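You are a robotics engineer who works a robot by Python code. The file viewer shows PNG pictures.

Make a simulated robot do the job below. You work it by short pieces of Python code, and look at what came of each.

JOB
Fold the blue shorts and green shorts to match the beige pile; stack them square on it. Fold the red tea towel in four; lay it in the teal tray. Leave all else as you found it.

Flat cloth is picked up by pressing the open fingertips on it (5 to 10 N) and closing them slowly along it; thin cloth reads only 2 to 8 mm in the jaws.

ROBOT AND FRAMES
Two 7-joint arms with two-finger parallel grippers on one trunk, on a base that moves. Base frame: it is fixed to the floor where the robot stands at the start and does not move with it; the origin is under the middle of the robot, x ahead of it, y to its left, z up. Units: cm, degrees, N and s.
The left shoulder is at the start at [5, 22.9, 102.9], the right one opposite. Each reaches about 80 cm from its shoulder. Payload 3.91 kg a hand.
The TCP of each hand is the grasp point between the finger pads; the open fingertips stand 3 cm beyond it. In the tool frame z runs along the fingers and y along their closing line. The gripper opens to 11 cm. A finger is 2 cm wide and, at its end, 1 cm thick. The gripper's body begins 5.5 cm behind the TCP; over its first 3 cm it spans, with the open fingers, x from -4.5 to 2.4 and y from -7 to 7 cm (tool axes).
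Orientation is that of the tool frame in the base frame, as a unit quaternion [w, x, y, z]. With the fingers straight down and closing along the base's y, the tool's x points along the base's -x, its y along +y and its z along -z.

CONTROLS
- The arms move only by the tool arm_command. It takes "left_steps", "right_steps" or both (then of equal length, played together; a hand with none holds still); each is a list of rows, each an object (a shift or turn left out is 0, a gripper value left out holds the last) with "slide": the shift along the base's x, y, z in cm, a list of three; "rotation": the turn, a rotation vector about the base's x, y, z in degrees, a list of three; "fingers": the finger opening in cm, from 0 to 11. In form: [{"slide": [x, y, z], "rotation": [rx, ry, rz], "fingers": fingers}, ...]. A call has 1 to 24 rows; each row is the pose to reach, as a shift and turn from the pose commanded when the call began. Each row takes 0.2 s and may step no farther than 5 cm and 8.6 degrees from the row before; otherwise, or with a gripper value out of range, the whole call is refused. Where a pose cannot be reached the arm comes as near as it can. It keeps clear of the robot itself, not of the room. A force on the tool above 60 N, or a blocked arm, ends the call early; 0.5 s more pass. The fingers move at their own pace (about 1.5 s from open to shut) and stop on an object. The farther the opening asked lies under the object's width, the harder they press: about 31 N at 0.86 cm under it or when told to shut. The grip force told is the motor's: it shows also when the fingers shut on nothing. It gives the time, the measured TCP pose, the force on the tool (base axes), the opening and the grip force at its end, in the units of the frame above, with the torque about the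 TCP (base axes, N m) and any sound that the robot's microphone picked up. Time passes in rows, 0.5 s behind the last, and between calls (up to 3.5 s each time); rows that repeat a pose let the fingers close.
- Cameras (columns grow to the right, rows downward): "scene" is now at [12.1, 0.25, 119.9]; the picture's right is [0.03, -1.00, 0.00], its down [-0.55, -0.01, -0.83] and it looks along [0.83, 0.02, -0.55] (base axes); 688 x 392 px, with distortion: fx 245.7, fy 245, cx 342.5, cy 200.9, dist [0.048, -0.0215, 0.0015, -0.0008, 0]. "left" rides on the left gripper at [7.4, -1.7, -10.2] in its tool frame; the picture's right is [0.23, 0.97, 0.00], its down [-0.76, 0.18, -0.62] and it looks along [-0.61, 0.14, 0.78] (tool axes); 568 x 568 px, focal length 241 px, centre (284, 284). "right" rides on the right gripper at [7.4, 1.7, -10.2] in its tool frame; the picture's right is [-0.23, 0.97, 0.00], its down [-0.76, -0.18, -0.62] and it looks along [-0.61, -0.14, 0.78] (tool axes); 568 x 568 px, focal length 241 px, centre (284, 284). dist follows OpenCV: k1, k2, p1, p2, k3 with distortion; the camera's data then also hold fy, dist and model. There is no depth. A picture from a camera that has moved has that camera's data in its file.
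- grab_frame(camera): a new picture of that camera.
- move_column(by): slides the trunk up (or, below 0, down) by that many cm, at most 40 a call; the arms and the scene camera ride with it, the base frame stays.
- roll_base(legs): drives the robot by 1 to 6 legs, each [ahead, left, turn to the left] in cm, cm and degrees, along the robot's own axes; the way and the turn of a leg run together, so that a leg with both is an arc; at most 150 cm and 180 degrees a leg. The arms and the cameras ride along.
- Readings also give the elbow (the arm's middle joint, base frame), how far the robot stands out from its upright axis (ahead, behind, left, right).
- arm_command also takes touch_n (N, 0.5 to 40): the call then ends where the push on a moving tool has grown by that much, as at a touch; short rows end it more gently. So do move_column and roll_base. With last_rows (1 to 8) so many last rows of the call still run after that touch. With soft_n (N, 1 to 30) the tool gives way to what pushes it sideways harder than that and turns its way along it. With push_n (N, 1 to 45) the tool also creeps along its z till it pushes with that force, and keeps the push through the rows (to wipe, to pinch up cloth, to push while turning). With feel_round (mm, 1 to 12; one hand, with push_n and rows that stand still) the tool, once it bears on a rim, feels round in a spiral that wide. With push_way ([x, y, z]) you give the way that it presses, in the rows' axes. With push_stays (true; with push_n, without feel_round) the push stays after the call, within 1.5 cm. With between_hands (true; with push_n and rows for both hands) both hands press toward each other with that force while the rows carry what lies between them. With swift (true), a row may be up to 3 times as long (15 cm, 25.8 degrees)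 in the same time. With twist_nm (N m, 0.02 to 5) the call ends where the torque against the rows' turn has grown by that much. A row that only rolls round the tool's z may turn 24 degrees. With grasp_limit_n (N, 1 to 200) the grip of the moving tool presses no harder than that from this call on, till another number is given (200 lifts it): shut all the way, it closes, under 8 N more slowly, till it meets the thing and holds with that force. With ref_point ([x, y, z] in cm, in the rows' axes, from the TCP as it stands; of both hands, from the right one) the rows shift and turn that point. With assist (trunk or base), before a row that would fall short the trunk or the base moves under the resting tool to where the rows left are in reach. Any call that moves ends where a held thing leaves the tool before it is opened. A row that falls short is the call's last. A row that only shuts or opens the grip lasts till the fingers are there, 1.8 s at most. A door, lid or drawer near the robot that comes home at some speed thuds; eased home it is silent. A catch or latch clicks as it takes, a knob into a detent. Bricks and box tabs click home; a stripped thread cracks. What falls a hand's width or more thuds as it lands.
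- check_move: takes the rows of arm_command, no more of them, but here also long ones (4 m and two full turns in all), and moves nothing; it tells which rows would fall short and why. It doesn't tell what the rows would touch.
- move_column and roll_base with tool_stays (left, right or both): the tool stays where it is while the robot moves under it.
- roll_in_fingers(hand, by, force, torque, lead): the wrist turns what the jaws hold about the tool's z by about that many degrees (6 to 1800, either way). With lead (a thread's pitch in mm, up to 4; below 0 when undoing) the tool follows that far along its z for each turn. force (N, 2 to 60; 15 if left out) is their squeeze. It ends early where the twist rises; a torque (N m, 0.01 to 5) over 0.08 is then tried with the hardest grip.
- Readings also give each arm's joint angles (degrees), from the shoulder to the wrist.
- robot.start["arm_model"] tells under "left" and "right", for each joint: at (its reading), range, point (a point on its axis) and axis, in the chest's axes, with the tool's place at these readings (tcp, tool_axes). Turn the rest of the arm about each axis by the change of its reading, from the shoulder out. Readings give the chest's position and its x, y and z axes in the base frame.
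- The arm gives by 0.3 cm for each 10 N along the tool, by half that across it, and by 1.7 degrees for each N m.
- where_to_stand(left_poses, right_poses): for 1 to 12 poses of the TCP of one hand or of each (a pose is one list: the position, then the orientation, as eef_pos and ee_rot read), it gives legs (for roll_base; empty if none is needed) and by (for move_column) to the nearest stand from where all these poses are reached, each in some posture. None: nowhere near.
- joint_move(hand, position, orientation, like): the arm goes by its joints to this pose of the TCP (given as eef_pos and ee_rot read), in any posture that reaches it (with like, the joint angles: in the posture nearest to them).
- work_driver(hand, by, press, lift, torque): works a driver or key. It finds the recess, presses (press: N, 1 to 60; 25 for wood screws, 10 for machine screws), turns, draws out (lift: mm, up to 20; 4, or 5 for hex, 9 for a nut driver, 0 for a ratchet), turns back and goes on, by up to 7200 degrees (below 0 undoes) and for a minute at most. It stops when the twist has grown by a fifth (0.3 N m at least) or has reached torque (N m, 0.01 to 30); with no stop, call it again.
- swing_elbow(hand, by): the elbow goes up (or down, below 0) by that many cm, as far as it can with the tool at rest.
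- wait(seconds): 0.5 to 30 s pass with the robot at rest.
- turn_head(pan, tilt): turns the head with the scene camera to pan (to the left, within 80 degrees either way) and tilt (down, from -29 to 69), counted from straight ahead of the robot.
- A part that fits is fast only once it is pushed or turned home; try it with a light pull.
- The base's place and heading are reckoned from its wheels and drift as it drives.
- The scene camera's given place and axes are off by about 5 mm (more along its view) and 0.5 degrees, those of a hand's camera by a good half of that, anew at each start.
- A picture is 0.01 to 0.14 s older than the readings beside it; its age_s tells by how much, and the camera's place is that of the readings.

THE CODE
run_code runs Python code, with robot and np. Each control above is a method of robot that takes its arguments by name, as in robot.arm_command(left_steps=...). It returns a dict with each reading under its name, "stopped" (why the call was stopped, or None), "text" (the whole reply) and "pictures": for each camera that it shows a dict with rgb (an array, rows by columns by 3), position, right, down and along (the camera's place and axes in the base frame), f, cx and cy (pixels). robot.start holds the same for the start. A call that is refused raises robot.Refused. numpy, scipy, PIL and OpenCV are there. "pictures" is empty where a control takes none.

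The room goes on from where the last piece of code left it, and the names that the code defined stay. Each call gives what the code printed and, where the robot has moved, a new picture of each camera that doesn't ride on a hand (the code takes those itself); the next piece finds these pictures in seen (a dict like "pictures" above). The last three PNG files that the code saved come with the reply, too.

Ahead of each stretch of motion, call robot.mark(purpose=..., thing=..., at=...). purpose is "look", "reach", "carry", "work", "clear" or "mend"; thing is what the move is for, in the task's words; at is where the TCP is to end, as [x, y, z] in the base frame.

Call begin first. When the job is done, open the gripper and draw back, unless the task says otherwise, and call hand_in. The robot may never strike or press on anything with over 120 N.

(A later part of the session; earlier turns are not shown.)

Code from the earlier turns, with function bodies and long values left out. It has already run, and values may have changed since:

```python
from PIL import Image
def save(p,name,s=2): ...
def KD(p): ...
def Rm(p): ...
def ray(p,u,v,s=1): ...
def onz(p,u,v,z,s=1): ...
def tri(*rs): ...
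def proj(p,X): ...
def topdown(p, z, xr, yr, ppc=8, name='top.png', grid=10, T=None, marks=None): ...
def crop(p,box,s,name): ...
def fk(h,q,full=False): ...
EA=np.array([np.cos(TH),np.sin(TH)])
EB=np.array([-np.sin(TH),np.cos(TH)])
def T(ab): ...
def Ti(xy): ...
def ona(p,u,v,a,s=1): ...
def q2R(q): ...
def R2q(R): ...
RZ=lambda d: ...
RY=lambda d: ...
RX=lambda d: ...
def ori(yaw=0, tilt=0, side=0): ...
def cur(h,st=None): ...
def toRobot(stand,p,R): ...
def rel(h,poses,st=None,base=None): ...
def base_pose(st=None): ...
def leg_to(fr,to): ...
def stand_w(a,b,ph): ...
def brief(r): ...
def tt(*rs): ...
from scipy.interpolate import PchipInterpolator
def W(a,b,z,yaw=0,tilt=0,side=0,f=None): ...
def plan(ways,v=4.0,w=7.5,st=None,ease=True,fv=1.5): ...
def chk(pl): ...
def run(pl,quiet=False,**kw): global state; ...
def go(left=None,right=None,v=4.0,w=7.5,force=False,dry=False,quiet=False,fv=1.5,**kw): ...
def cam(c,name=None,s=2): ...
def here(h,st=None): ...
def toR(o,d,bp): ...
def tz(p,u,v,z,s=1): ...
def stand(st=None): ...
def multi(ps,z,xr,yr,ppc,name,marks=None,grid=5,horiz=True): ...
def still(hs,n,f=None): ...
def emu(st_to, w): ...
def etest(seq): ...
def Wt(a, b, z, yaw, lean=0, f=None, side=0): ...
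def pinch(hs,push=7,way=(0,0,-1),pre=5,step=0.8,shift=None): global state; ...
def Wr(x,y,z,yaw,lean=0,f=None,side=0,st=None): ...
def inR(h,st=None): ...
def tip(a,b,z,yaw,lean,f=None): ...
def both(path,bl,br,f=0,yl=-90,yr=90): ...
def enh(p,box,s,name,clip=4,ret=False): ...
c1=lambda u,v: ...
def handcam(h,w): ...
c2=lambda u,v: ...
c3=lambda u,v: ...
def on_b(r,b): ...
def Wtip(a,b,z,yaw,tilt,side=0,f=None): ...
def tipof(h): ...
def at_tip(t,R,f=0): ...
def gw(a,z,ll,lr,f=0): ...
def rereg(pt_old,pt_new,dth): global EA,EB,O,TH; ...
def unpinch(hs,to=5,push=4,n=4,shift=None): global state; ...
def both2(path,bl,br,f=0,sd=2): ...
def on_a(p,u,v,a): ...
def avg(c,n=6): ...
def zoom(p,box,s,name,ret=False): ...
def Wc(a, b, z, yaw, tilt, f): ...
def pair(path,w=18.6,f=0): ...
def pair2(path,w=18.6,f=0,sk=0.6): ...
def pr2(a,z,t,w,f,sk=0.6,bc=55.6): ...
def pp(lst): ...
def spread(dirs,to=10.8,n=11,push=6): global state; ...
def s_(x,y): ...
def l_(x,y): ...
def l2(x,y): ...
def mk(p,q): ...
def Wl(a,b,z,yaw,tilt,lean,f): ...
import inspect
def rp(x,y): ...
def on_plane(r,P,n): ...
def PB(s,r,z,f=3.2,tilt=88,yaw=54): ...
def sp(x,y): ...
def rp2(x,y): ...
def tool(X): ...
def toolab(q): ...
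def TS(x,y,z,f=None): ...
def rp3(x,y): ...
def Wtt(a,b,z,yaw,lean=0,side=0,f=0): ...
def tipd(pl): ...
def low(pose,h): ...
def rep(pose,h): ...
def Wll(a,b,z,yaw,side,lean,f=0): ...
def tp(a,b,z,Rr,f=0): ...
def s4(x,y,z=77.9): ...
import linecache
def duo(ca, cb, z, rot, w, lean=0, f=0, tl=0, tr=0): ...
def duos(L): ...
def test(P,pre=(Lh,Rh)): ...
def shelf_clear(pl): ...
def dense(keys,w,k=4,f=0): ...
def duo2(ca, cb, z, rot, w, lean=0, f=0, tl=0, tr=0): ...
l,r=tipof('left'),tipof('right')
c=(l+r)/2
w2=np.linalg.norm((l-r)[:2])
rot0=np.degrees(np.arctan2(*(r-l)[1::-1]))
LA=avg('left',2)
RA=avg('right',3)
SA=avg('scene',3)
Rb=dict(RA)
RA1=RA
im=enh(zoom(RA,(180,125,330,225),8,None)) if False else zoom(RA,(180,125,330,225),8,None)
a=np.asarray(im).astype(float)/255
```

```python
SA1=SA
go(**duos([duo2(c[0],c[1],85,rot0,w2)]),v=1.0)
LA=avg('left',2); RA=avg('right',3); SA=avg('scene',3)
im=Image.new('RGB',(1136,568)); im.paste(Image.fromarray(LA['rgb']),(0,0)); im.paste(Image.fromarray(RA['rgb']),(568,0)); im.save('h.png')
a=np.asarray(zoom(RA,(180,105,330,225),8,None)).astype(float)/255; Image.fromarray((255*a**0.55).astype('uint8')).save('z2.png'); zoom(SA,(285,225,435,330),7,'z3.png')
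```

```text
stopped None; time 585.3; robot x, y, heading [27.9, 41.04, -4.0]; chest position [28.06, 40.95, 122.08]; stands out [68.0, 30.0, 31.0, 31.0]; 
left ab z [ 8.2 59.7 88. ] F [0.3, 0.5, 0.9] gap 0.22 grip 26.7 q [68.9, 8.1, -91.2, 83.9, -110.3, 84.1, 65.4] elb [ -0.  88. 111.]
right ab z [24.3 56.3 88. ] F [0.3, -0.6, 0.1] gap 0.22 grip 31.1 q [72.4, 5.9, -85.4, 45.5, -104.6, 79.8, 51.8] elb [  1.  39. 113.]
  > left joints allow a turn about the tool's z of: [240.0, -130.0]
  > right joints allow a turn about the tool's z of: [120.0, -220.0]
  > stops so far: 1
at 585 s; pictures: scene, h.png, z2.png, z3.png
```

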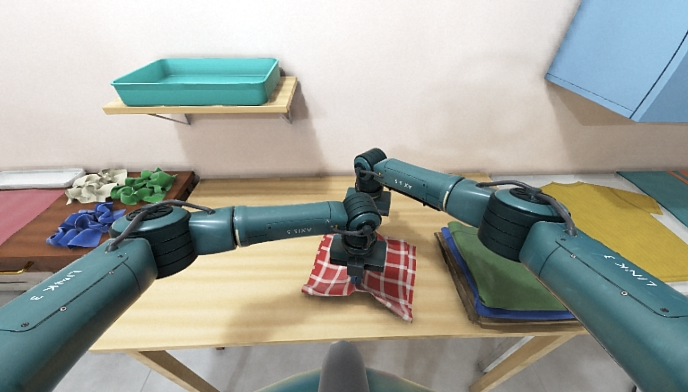

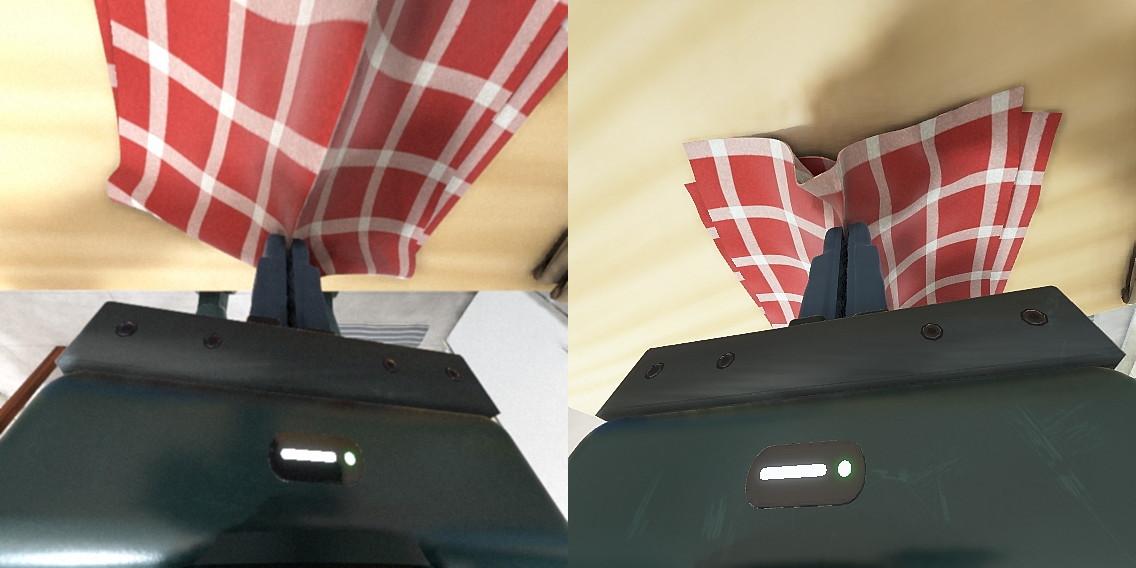

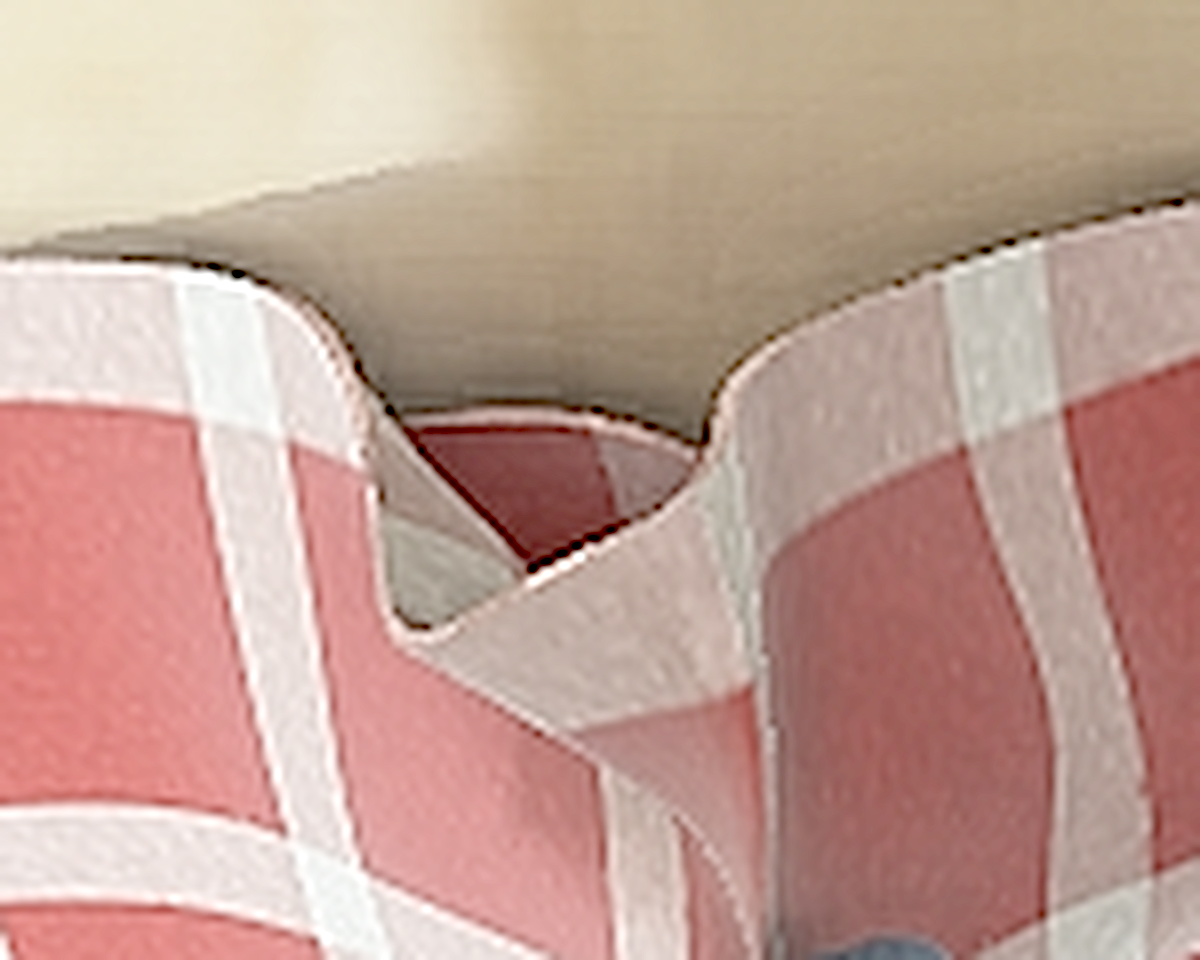

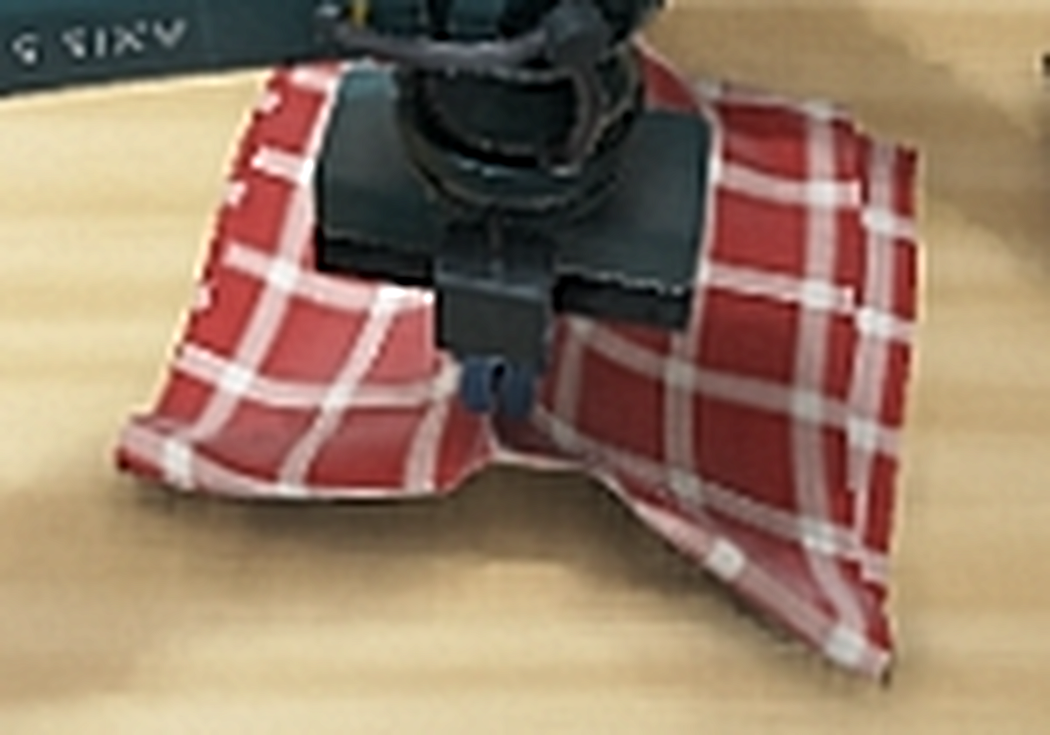

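```python
for nm,p_,q in(('now topL',RA,(115,143)),('now botL',RA,(116,185)),('now topR',RA,(456,86)),('now botR',RA,(494,113)),('4cm topL',RA1,(60,161)),('4cm topR',RA1,(530,78)),('4cm botR',RA1,(553,92))): print(nm,tz(p_,*q,78.1))
multi([RA],78.1,(2,38),(36,80),22,'z1.png',[tipof('right')[:2]],2)
multi([LA],78.1,(-4,26),(36,80),22,'z2.png',[tipof('left')[:2]],2)
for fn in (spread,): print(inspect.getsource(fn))
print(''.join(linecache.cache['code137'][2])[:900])
```

```text
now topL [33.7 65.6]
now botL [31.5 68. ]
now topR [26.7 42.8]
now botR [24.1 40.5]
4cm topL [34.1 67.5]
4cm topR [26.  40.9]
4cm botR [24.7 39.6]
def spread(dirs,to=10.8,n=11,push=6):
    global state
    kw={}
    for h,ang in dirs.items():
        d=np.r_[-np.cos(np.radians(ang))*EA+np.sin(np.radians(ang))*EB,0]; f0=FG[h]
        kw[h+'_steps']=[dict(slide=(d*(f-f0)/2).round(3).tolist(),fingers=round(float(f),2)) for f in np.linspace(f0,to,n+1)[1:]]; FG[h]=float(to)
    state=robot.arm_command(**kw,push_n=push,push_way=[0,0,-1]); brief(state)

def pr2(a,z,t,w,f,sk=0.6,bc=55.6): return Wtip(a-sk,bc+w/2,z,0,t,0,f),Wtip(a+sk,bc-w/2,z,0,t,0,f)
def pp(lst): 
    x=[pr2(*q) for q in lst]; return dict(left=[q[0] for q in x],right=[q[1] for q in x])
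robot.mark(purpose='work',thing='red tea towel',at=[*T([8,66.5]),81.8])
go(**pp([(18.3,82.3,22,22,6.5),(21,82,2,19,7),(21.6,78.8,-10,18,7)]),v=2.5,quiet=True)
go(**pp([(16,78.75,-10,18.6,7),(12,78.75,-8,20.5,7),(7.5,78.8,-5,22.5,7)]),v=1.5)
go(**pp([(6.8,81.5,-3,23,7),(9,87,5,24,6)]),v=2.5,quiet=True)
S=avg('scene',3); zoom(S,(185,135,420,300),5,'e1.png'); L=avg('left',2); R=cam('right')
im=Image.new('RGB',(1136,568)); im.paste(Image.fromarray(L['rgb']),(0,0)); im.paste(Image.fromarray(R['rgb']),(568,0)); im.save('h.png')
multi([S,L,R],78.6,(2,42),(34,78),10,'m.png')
at 585 s; pictures: z1.png, z2.png
```

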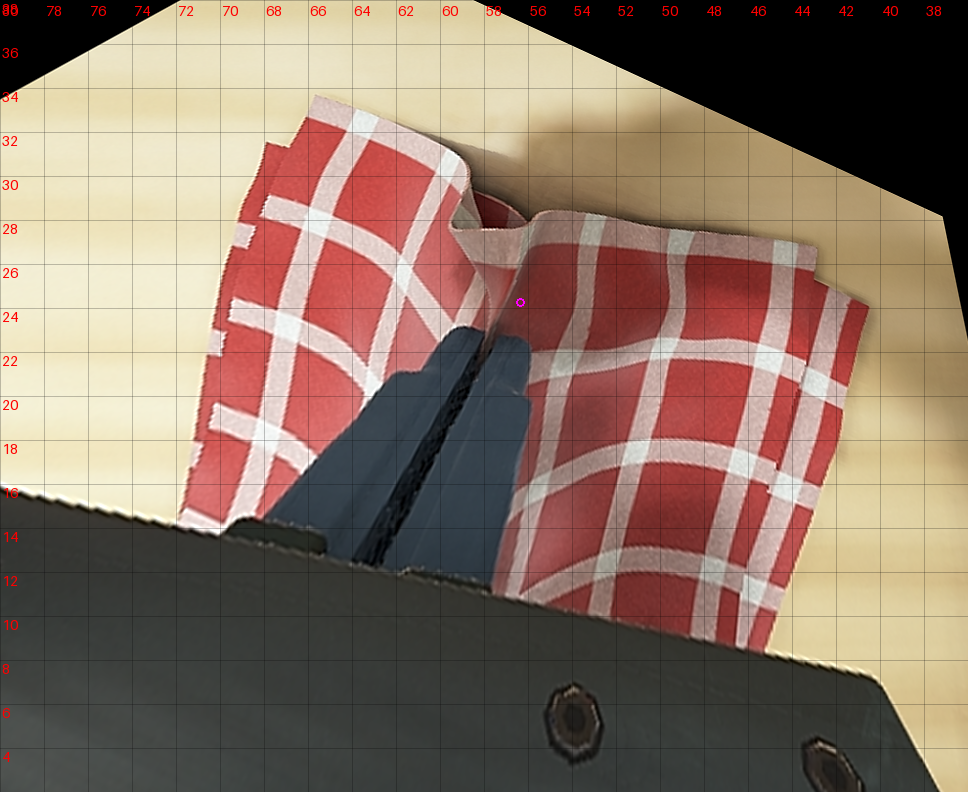

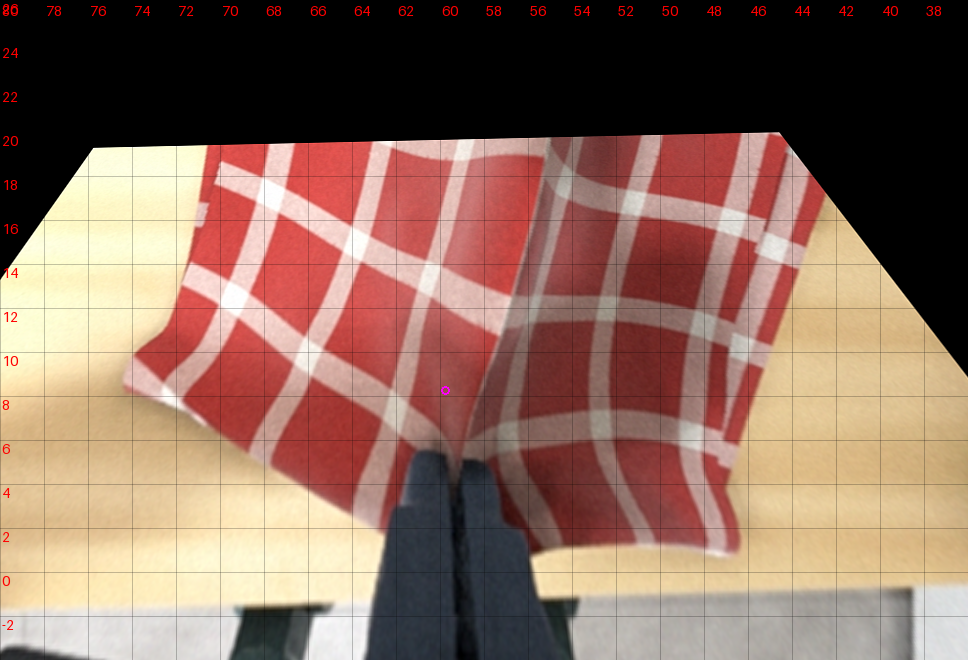

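```python
nn=np.array([np.cos(np.radians(rot0)),np.sin(np.radians(rot0))]); c2=c[:2]-1.7*nn
robot.mark(purpose='mend',thing='red tea towel',at=[*T(c2+8.2*nn),84.5])
go(**duos([duo2(*(c[:2]-1.0*nn),83.8,rot0,w2),duo2(*c2,81.5,rot0,w2),duo2(*c2,81.2,rot0,w2,0,3.8)]),v=1.0,fv=1.0)
LA=avg('left',2); RA=avg('right',3); SA=avg('scene',3)
im=Image.new('RGB',(1136,568)); im.paste(Image.fromarray(LA['rgb']),(0,0)); im.paste(Image.fromarray(RA['rgb']),(568,0)); im.save('h.png')
multi([RA],78.1,(2,38),(36,80),22,'z1.png',[tipof('right')[:2]],2); zoom(SA,(285,225,435,335),7,'z3.png')
```

```text
stopped None; time 587.6; robot x, y, heading [27.9, 41.04, -4.0]; chest position [28.06, 40.95, 122.08]; stands out [66.0, 30.0, 31.0, 31.0]; 
left ab z [ 6.6 60.1 84.2] F [0.2, 0.5, 1.1] gap 3.75 grip 0.0 q [65.2, 8.8, -93.9, 84.4, -113.8, 80.4, 66.3] elb [ -1.  89. 109.]
right ab z [22.6 56.7 84.2] F [0.2, -0.6, 0.5] gap 3.75 grip 0.1 q [68.7, 6.1, -86.9, 46.9, -106.3, 76.3, 53.8] elb [ -0.  39. 111.]
  > left joints allow a turn about the tool's z of: [240.0, -130.0]
  > right joints allow a turn about the tool's z of: [120.0, -220.0]
  > stops so far: 1
at 588 s; pictures: scene, h.png, z1.png, z3.png
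```

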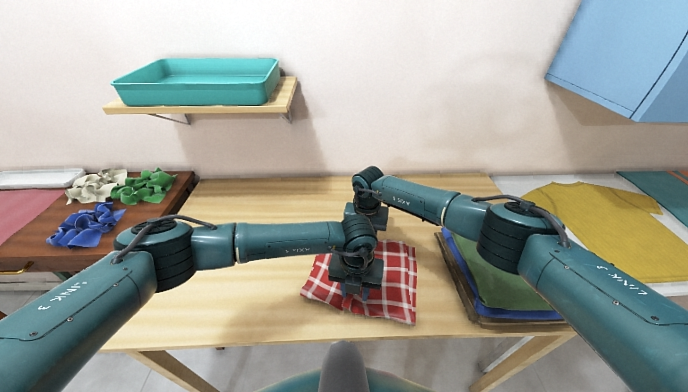

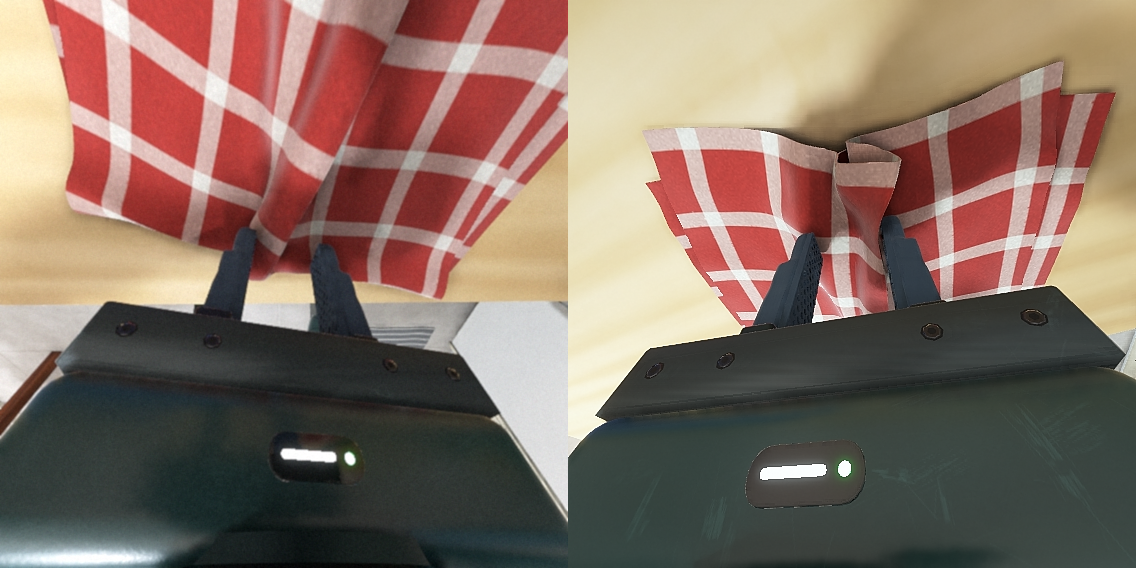

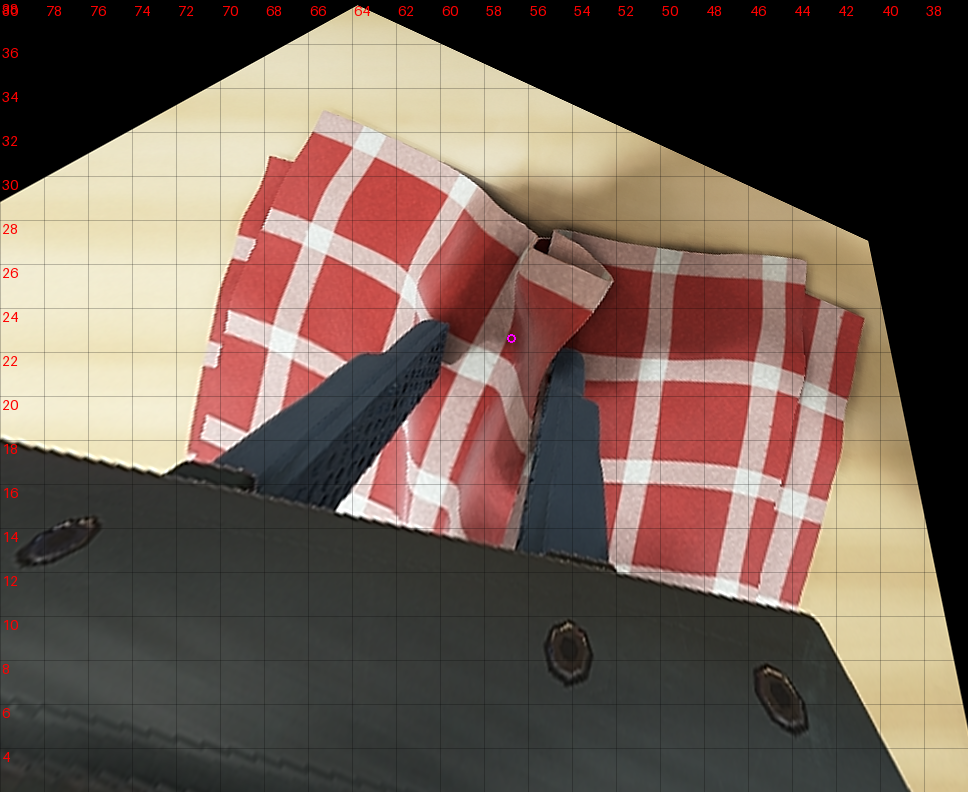

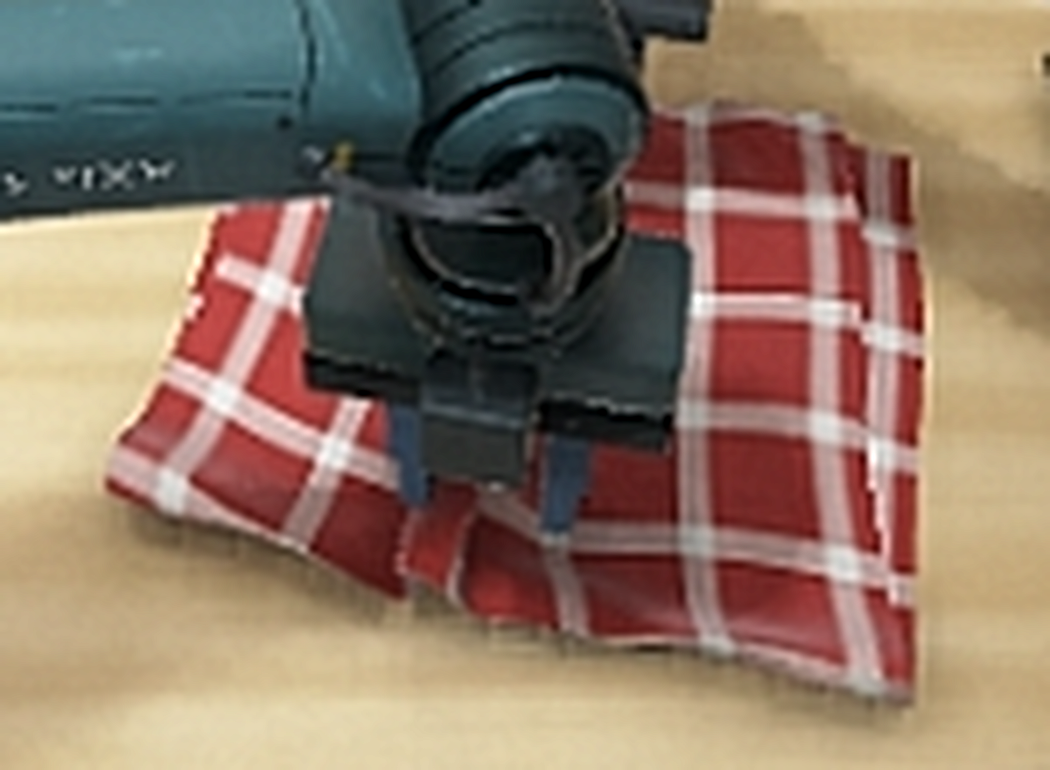

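```python
def dense2(keys,k=3):
    K=np.array(keys,float); t=np.arange(len(K)); ts=np.linspace(0,len(K)-1,(len(K)-1)*k+1)[1:]
    Q=PchipInterpolator(t,K)(ts); return [duo2(q[0],q[1],q[2],q[3],q[4],q[5],round(q[6],2)) for q in Q]
cs=np.array([15.0,58.2])
keys=[(*c2,81.2,rot0,w2,0,3.8),(*c2,85.5,rot0-4,17,0,5),(*cs,86,-60,18.5,0,8),(*cs,83.5,-100,17,0,10),(*cs,78.8,-102,16.8,0,10)]
pl=go(**duos(dense2(keys)),v=2.5,w=7.5,dry=True)
end=duos(dense2(keys)+[duo2(*cs,78,-102,27.5,0,10)]); print(chk(plan(end,2.5,7.5)))
```

```text
CHECK 16 every row is in reach
every row is in reach
at 588 s; pictures: scene
```

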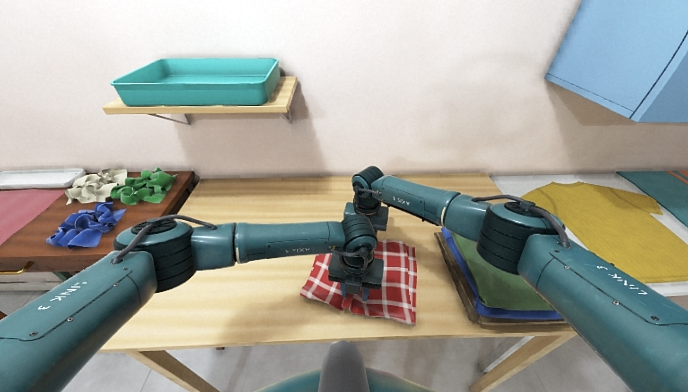

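```python
robot.mark(purpose='mend',thing='red tea towel',at=[*T([13.3,50]),81])
keys=[(*c2,81.2,rot0,w2,0,3.8),(*c2,85.5,rot0-4,17,0,5),(*cs,86,-60,18.5,0,8),(*cs,82,-102,16.8,0,10)]
go(**duos(dense2(keys)),v=2.5,w=7.5)
LA=avg('left',2); RA=avg('right',3); SA=avg('scene',3)
mk=[tipof(h)[:2]+s*5.5*nn for h in('left','right') for s in(-1,1)]
multi([SA],78.1,(-4,36),(36,80),22,'z1.png',mk,2); multi([LA],78.1,(-4,36),(36,80),22,'z2.png',mk,2); multi([RA],78.1,(-4,36),(36,80),22,'z3.png',mk,2)
```

```text
stopped None; time 591.2; robot x, y, heading [27.9, 41.04, -4.0]; chest position [28.06, 40.95, 122.08]; stands out [58.0, 30.0, 34.0, 43.0]; 
left ab z [16.8 66.5 85. ] F [0.3, 0.4, 1.2] gap 9.83 grip 0.0 q [72.5, 11.3, -96.9, 67.1, -102.0, 74.2, -43.4] elb [  0.  90. 113.]
right ab z [13.2 50.  85. ] F [0.2, -0.5, 0.2] gap 9.83 grip 0.1 q [60.5, 30.0, -80.9, 87.0, -115.3, 82.7, 158.9] elb [ -5.  26. 109.]
  > left joints allow a turn about the tool's z of: [130.0, -220.0]
  > right joints allow a turn about the tool's z of: [40.0, -330.0]
  > stops so far: 1
at 591 s; pictures: scene, z1.png, z2.png, z3.png
```

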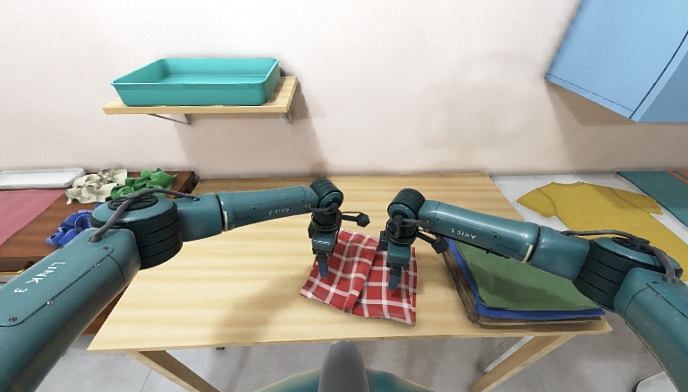

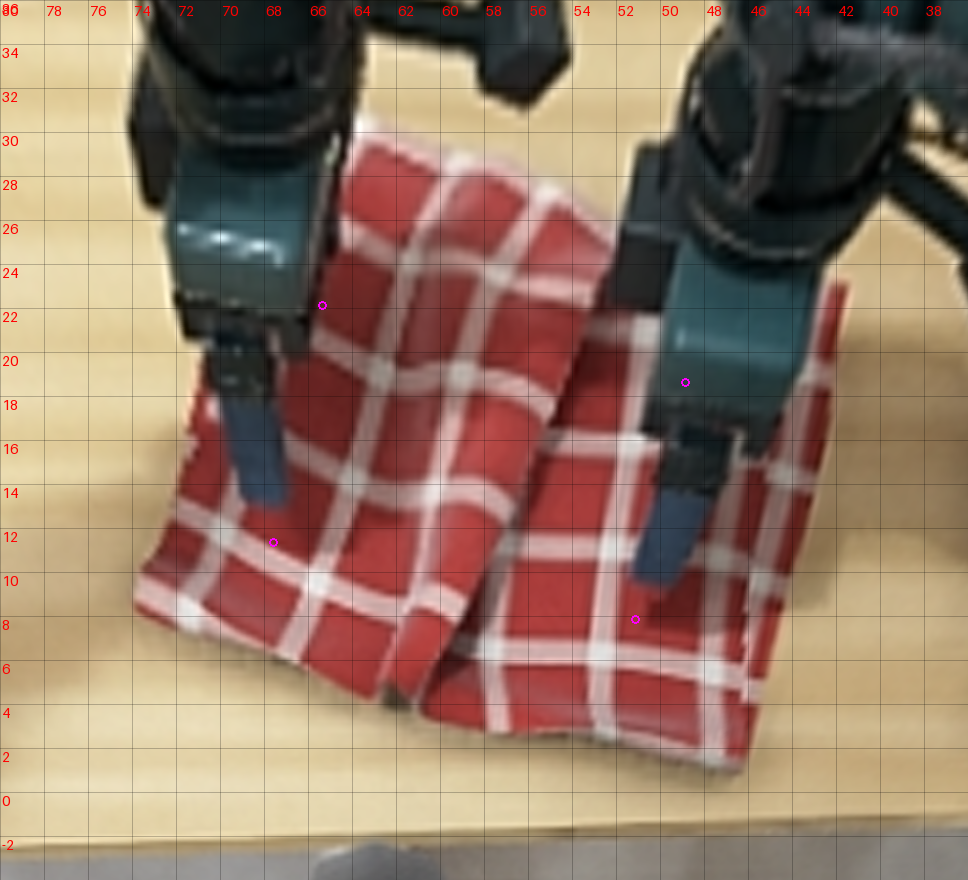

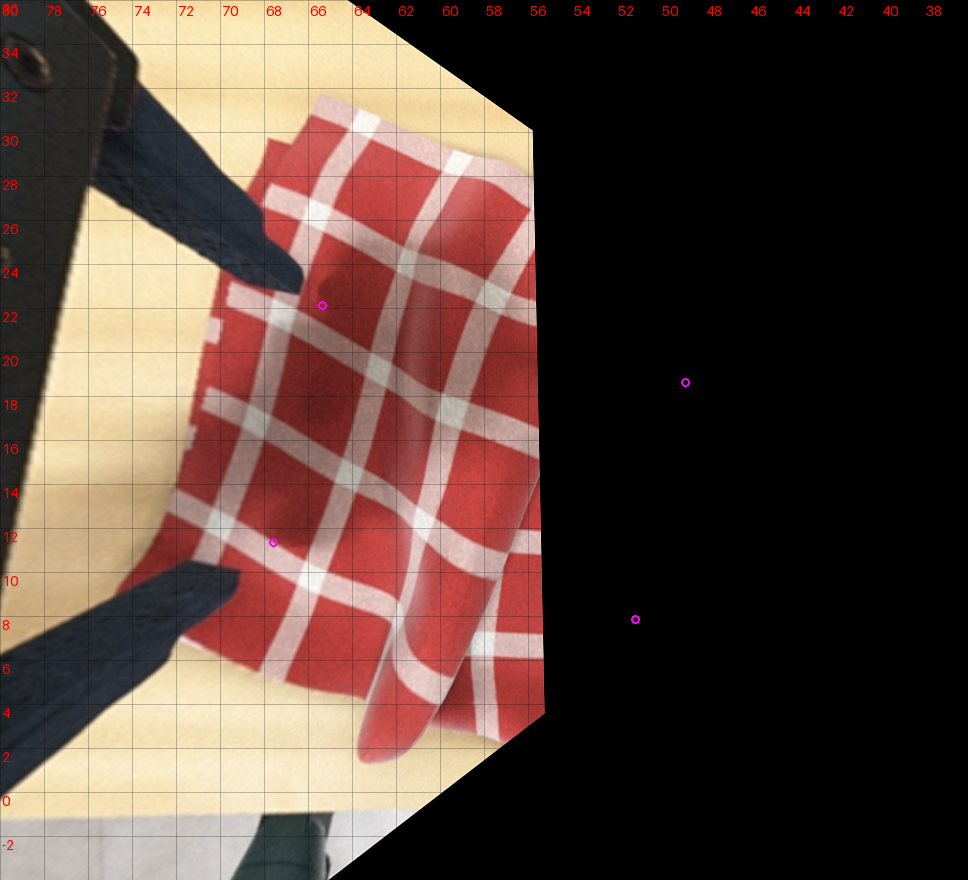

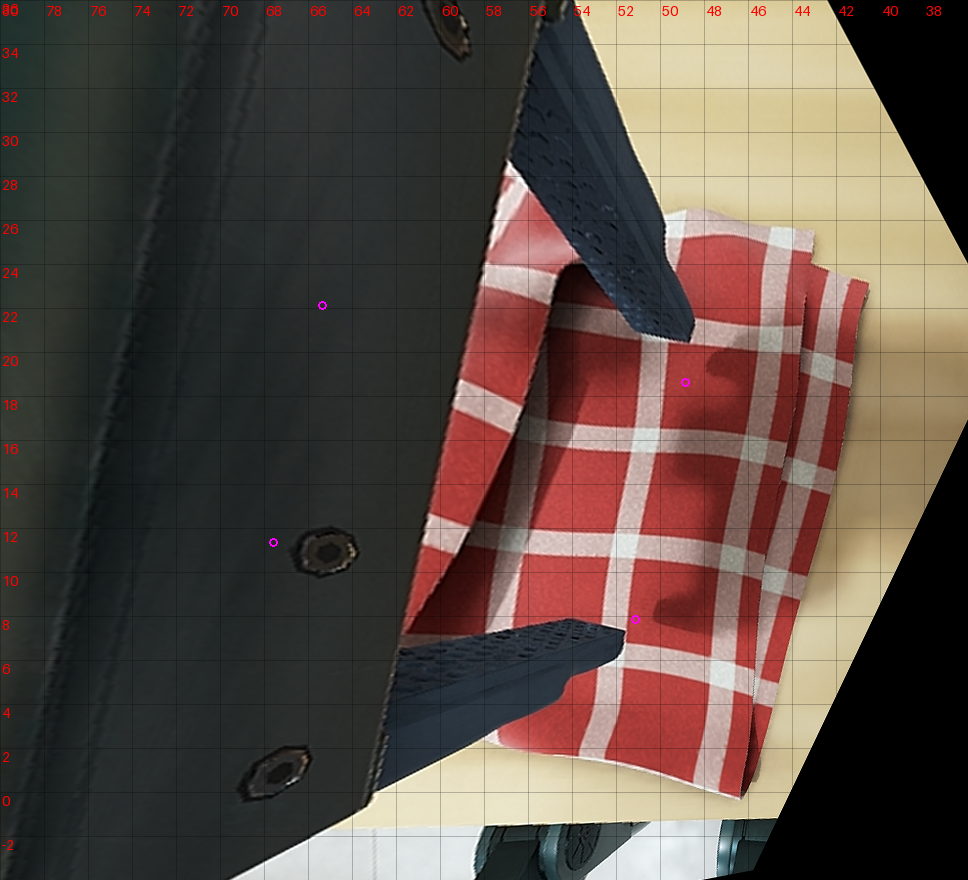

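```python
go(left=[Wt(17.8,66.3,81.7,-104,0,10)],right=[Wt(13.2,49.2,81.7,-101,0,10)],v=2,quiet=True)
state=robot.arm_command(**still(['left','right'],5),push_n=7,push_way=[0,0,-1]); brief(state)
dd=np.r_[0.2*EA+0.98*EB,0]
S_=np.linspace(0,4.6,8)[1:]
state=robot.arm_command(left_steps=[dict(slide=(s*dd).round(3).tolist()) for s in S_],right_steps=[dict(slide=(-s*dd).round(3).tolist()) for s in S_],push_n=7,push_way=[0,0,-1]); brief(state)
LA=avg('left',2); RA=avg('right',3); SA=avg('scene',3)
mk=[tipof(h)[:2]+s*5.5*nn for h in('left','right') for s in(-1,1)]
multi([SA],78.1,(-4,36),(36,80),22,'z1.png',mk,2); multi([LA],78.1,(-4,36),(36,80),22,'z2.png',mk,2); multi([RA],78.1,(-4,36),(36,80),22,'z3.png',mk,2)
```

```text
stopped None; time 594.0; robot x, y, heading [27.9, 41.04, -4.0]; chest position [27.99, 40.96, 122.09]; stands out [58.0, 30.0, 32.0, 43.0]; 
left ab z [17.7 66.3 81. ] F [0.0, 0.6, 3.1] gap 9.8 grip 0.2 q [68.8, 7.6, -98.0, 58.0, -103.0, 70.0, -49.7] elb [ -0.  88. 111.]
right ab z [13.2 49.2 81. ] F [-0.5, -1.4, 8.2] gap 9.83 grip 0.2 q [57.3, 29.1, -82.2, 82.1, -117.2, 77.9, 154.6] elb [ -5.  27. 107.]
  > left joints allow a turn about the tool's z of: [120.0, -230.0]
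  > right joints allow a turn about the tool's z of: [20.0, -330.0]
  > stops so far: 1
stopped None; time 595.9; robot x, y, heading [27.9, 41.04, -4.0]; chest position [27.97, 40.97, 122.09]; stands out [59.0, 30.0, 35.0, 46.0]; 
left ab z [18.6 70.5 81. ] F [-0.9, -3.5, 6.8] gap 9.95 grip 0.1 q [69.0, 13.2, -97.5, 60.2, -102.0, 69.3, -53.4] elb [ -1.  91. 111.]
right ab z [12.4 45.1 81. ] F [0.9, 4.4, 7.1] gap 9.83 grip 0.1 q [56.0, 36.1, -81.3, 86.3, -116.4, 76.3, 152.1] elb [ -7.  23. 108.]
  > left joints allow a turn about the tool's z of: [120.0, -230.0]
  > right joints allow a turn about the tool's z of: [20.0, -330.0]
  > stops so far: 1
at 596 s; pictures: scene, z1.png, z2.png, z3.png
```

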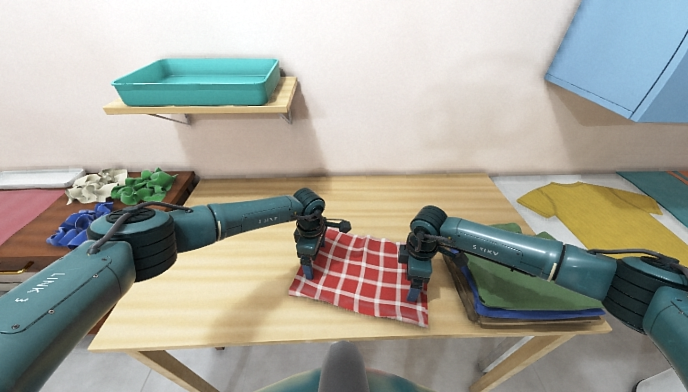

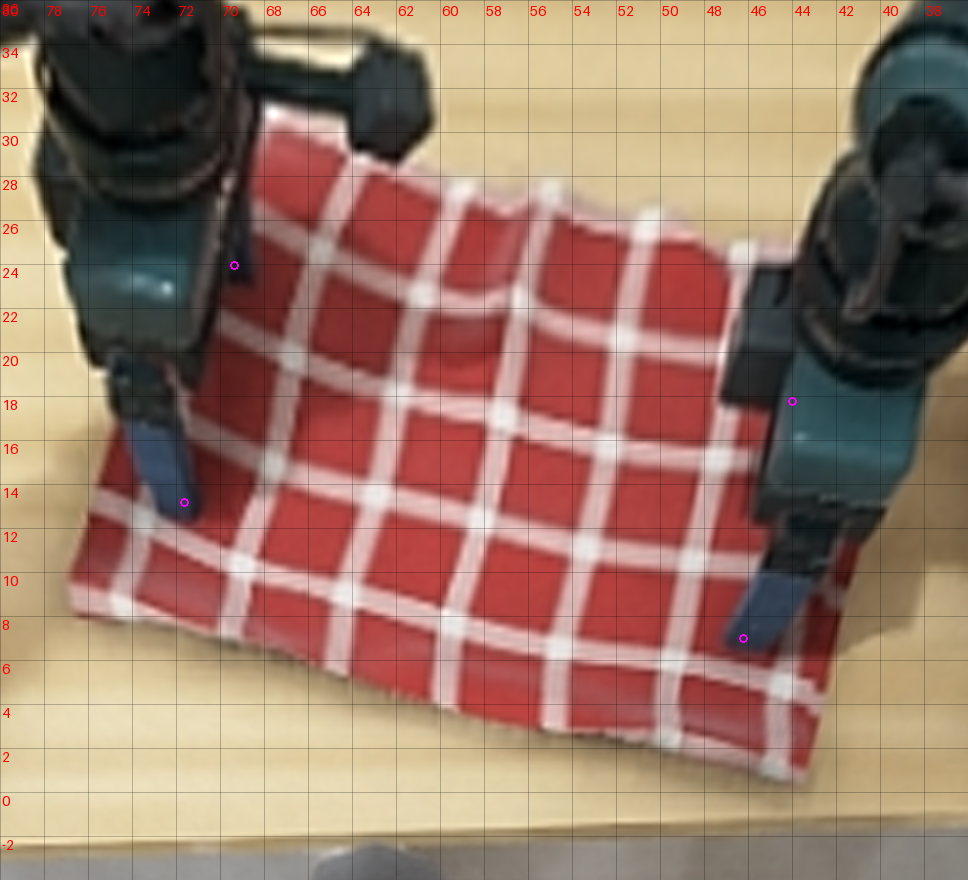

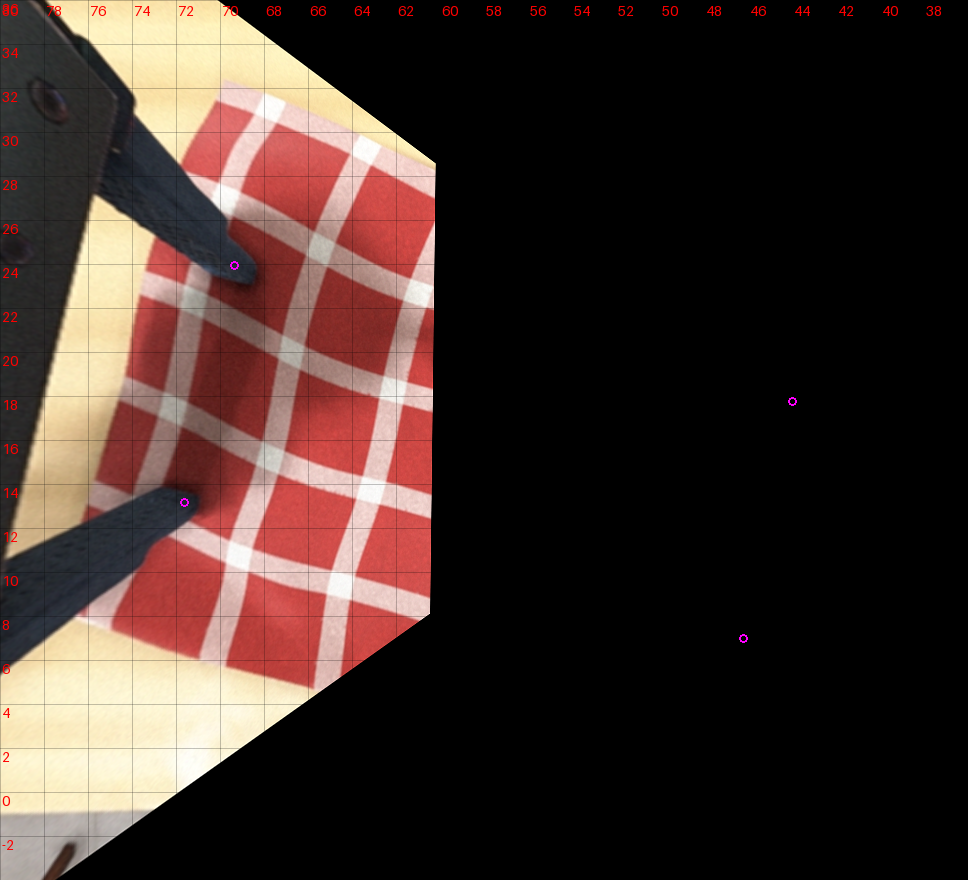

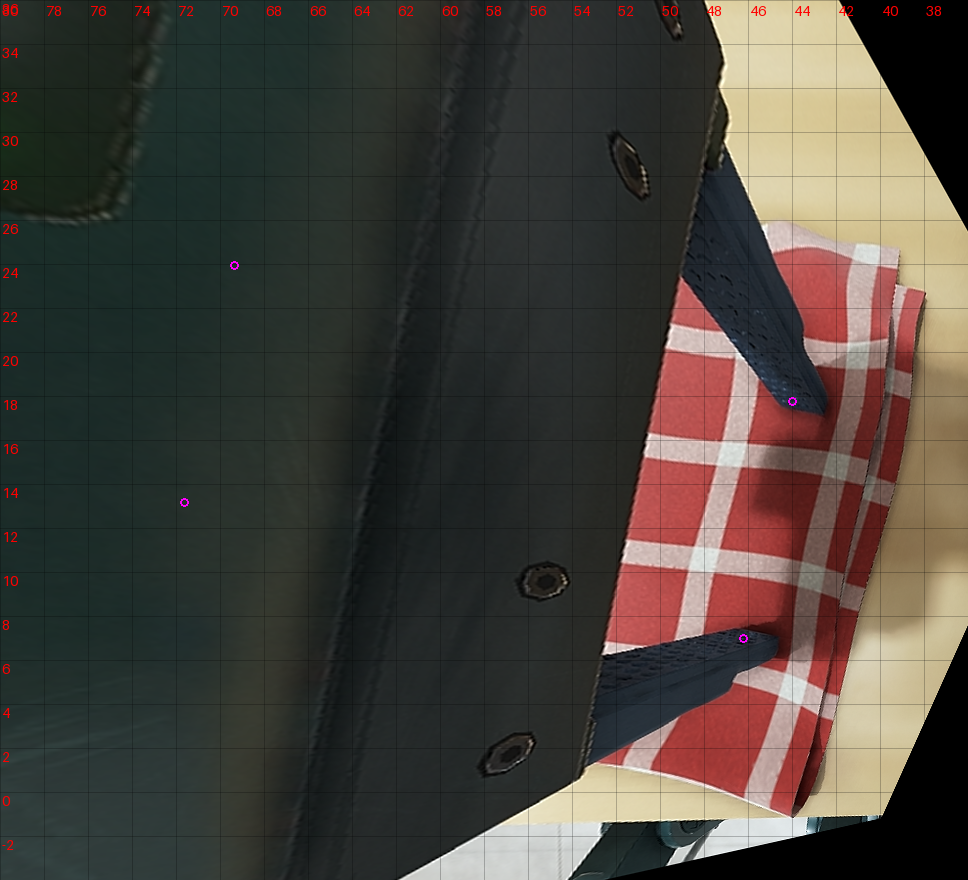

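```python
l,r=tipof('left'),tipof('right'); c3=(l+r)/2; w3=np.linalg.norm((l-r)[:2])
cp=np.array([14.2,58.3])
robot.mark(purpose='reach',thing='red tea towel',at=[*T([22,56.5]),81.2])
keys=[(*c3[:2],78,-103,w3,0,10),(*c3[:2],81.5,-102,w3-0.5,0,10),(*cp,83.5,-58,20,0,9),(*cp,82,-13,16.2,0,8)]
go(**duos(dense2(keys)),v=2.5,w=7.5)
LA=avg('left',3); RA=avg('right',3); SA=avg('scene',2)
multi([LA],78.1,(-2,20),(42,78),26,'z1.png',[tipof('left')[:2]],1)
multi([RA],78.1,(12,35),(37,73),26,'z2.png',[tipof('right')[:2]],1)
print(tipof('left'),tipof('right'))
```

```text
stopped None; time 599.5; robot x, y, heading [27.9, 41.04, -4.0]; chest position [28.06, 40.94, 122.12]; stands out [66.0, 30.0, 32.0, 32.0]; 
left ab z [ 6.4 60.5 84.6] F [0.1, 0.6, 1.0] gap 8.06 grip 0.0 q [64.2, 9.5, -92.0, 85.5, -114.7, 82.5, 65.1] elb [ -1.  89. 109.]
right ab z [22.  56.1 84.6] F [0.0, -0.3, 0.3] gap 8.09 grip 0.1 q [68.4, 9.1, -86.5, 52.4, -107.6, 76.9, 57.3] elb [ -0.  37. 111.]
  > left joints allow a turn about the tool's z of: [240.0, -130.0]
  > right joints allow a turn about the tool's z of: [120.0, -230.0]
  > stops so far: 1
[ 6.39087719 60.47993117 81.63007797] [22.01089816 56.13501163 81.60010191]
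at 599 s; pictures: scene, z1.png, z2.png
```

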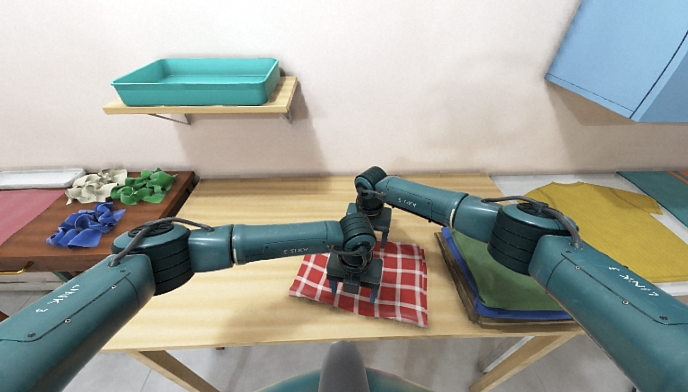

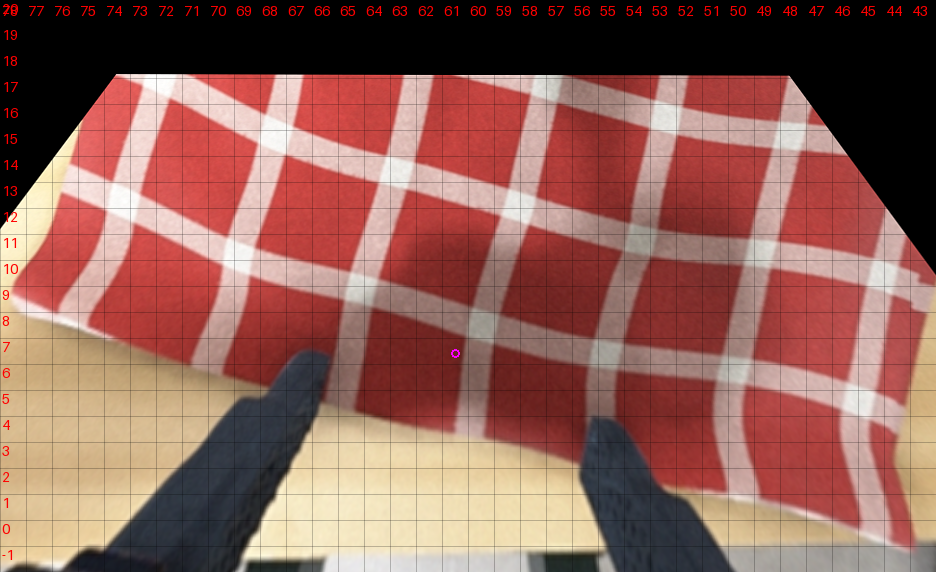

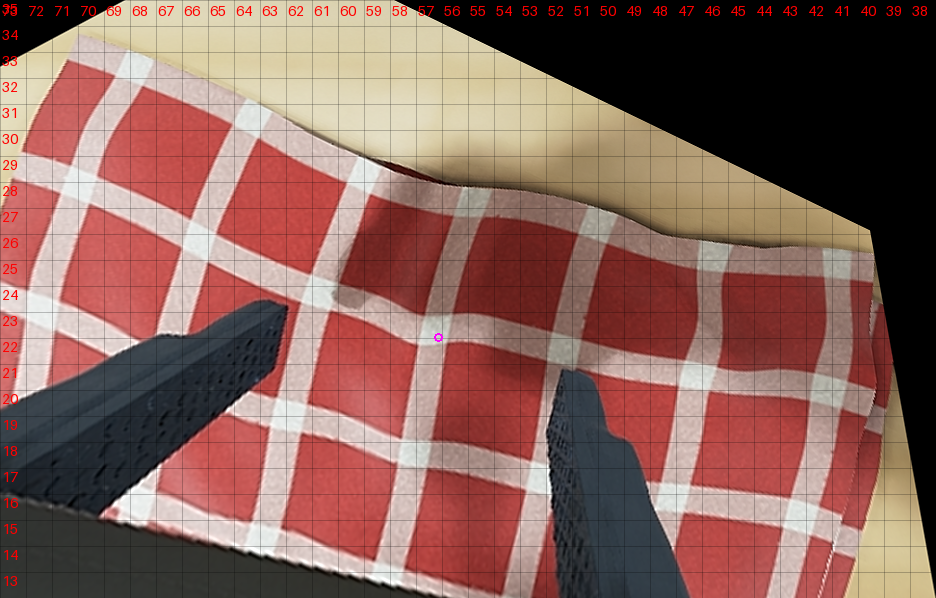

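```python
go(left=[Wt(6.7,60.0,81.6,-13,0,8)],right=[Wt(22.8,56.2,81.6,-13,0,8)],v=2,quiet=True)
state=robot.arm_command(**still(['left','right'],6),push_n=8,push_way=[0,0,-1]); brief(state)
robot.mark(purpose='work',thing='red tea towel',at=[*T([22.8,56.2]),81.2])
pinch(['left','right'],push=8,pre=0,step=0.6)
LA=avg('left',2); RA=avg('right',3); SA=avg('scene',3)
im=Image.new('RGB',(1136,568)); im.paste(Image.fromarray(LA['rgb']),(0,0)); im.paste(Image.fromarray(RA['rgb']),(568,0)); im.save('h.png')
a=np.asarray(zoom(RA,(160,110,380,280),5,None)).astype(float)/255; Image.fromarray((255*a**0.6).astype('uint8')).save('z2.png'); zoom(SA,(285,225,435,335),7,'z3.png')
print(tipof('left'),tipof('right'))
```

```text
stopped None; time 602.6; robot x, y, heading [27.9, 41.04, -4.0]; chest position [27.93, 40.96, 122.1]; stands out [66.0, 30.0, 31.0, 30.0]; 
left ab z [ 6.7 59.9 81. ] F [0.5, -0.2, 7.0] gap 7.97 grip 0.1 q [61.2, 7.3, -93.9, 79.6, -117.4, 78.1, 63.2] elb [ -2.  88. 107.]
right ab z [22.9 56.2 81. ] F [-0.6, -0.1, 8.1] gap 7.81 grip 1.1 q [65.7, 3.6, -86.6, 39.6, -107.3, 72.5, 51.2] elb [ -1.  40. 109.]
  > left joints allow a turn about the tool's z of: [240.0, -130.0]
  > right joints allow a turn about the tool's z of: [120.0, -220.0]
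  > stops so far: 1
stopped None; time 612.4; robot x, y, heading [27.9, 41.04, -4.0]; chest position [27.94, 40.97, 122.1]; stands out [66.0, 30.0, 31.0, 30.0]; 
left ab z [ 6.6 59.9 81. ] F [0.5, 0.2, 9.1] gap 0.84 grip 5.2 q [61.1, 7.5, -93.8, 79.7, -117.3, 78.0, 63.0] elb [ -2.  88. 107.]
right ab z [22.9 56.3 81. ] F [0.6, 1.5, 7.3] gap 0.31 grip 30.8 q [65.7, 3.4, -86.5, 39.4, -107.1, 72.4, 51.3] elb [ -1.  40. 109.]
  > left joints allow a turn about the tool's z of: [240.0, -130.0]
  > right joints allow a turn about the tool's z of: [120.0, -220.0]
  > stops so far: 1
[ 6.64500469 59.90391383 78.04005398] [22.86366593 56.35130824 77.95006006]
at 612 s; pictures: scene, h.png, z2.png, z3.png
```

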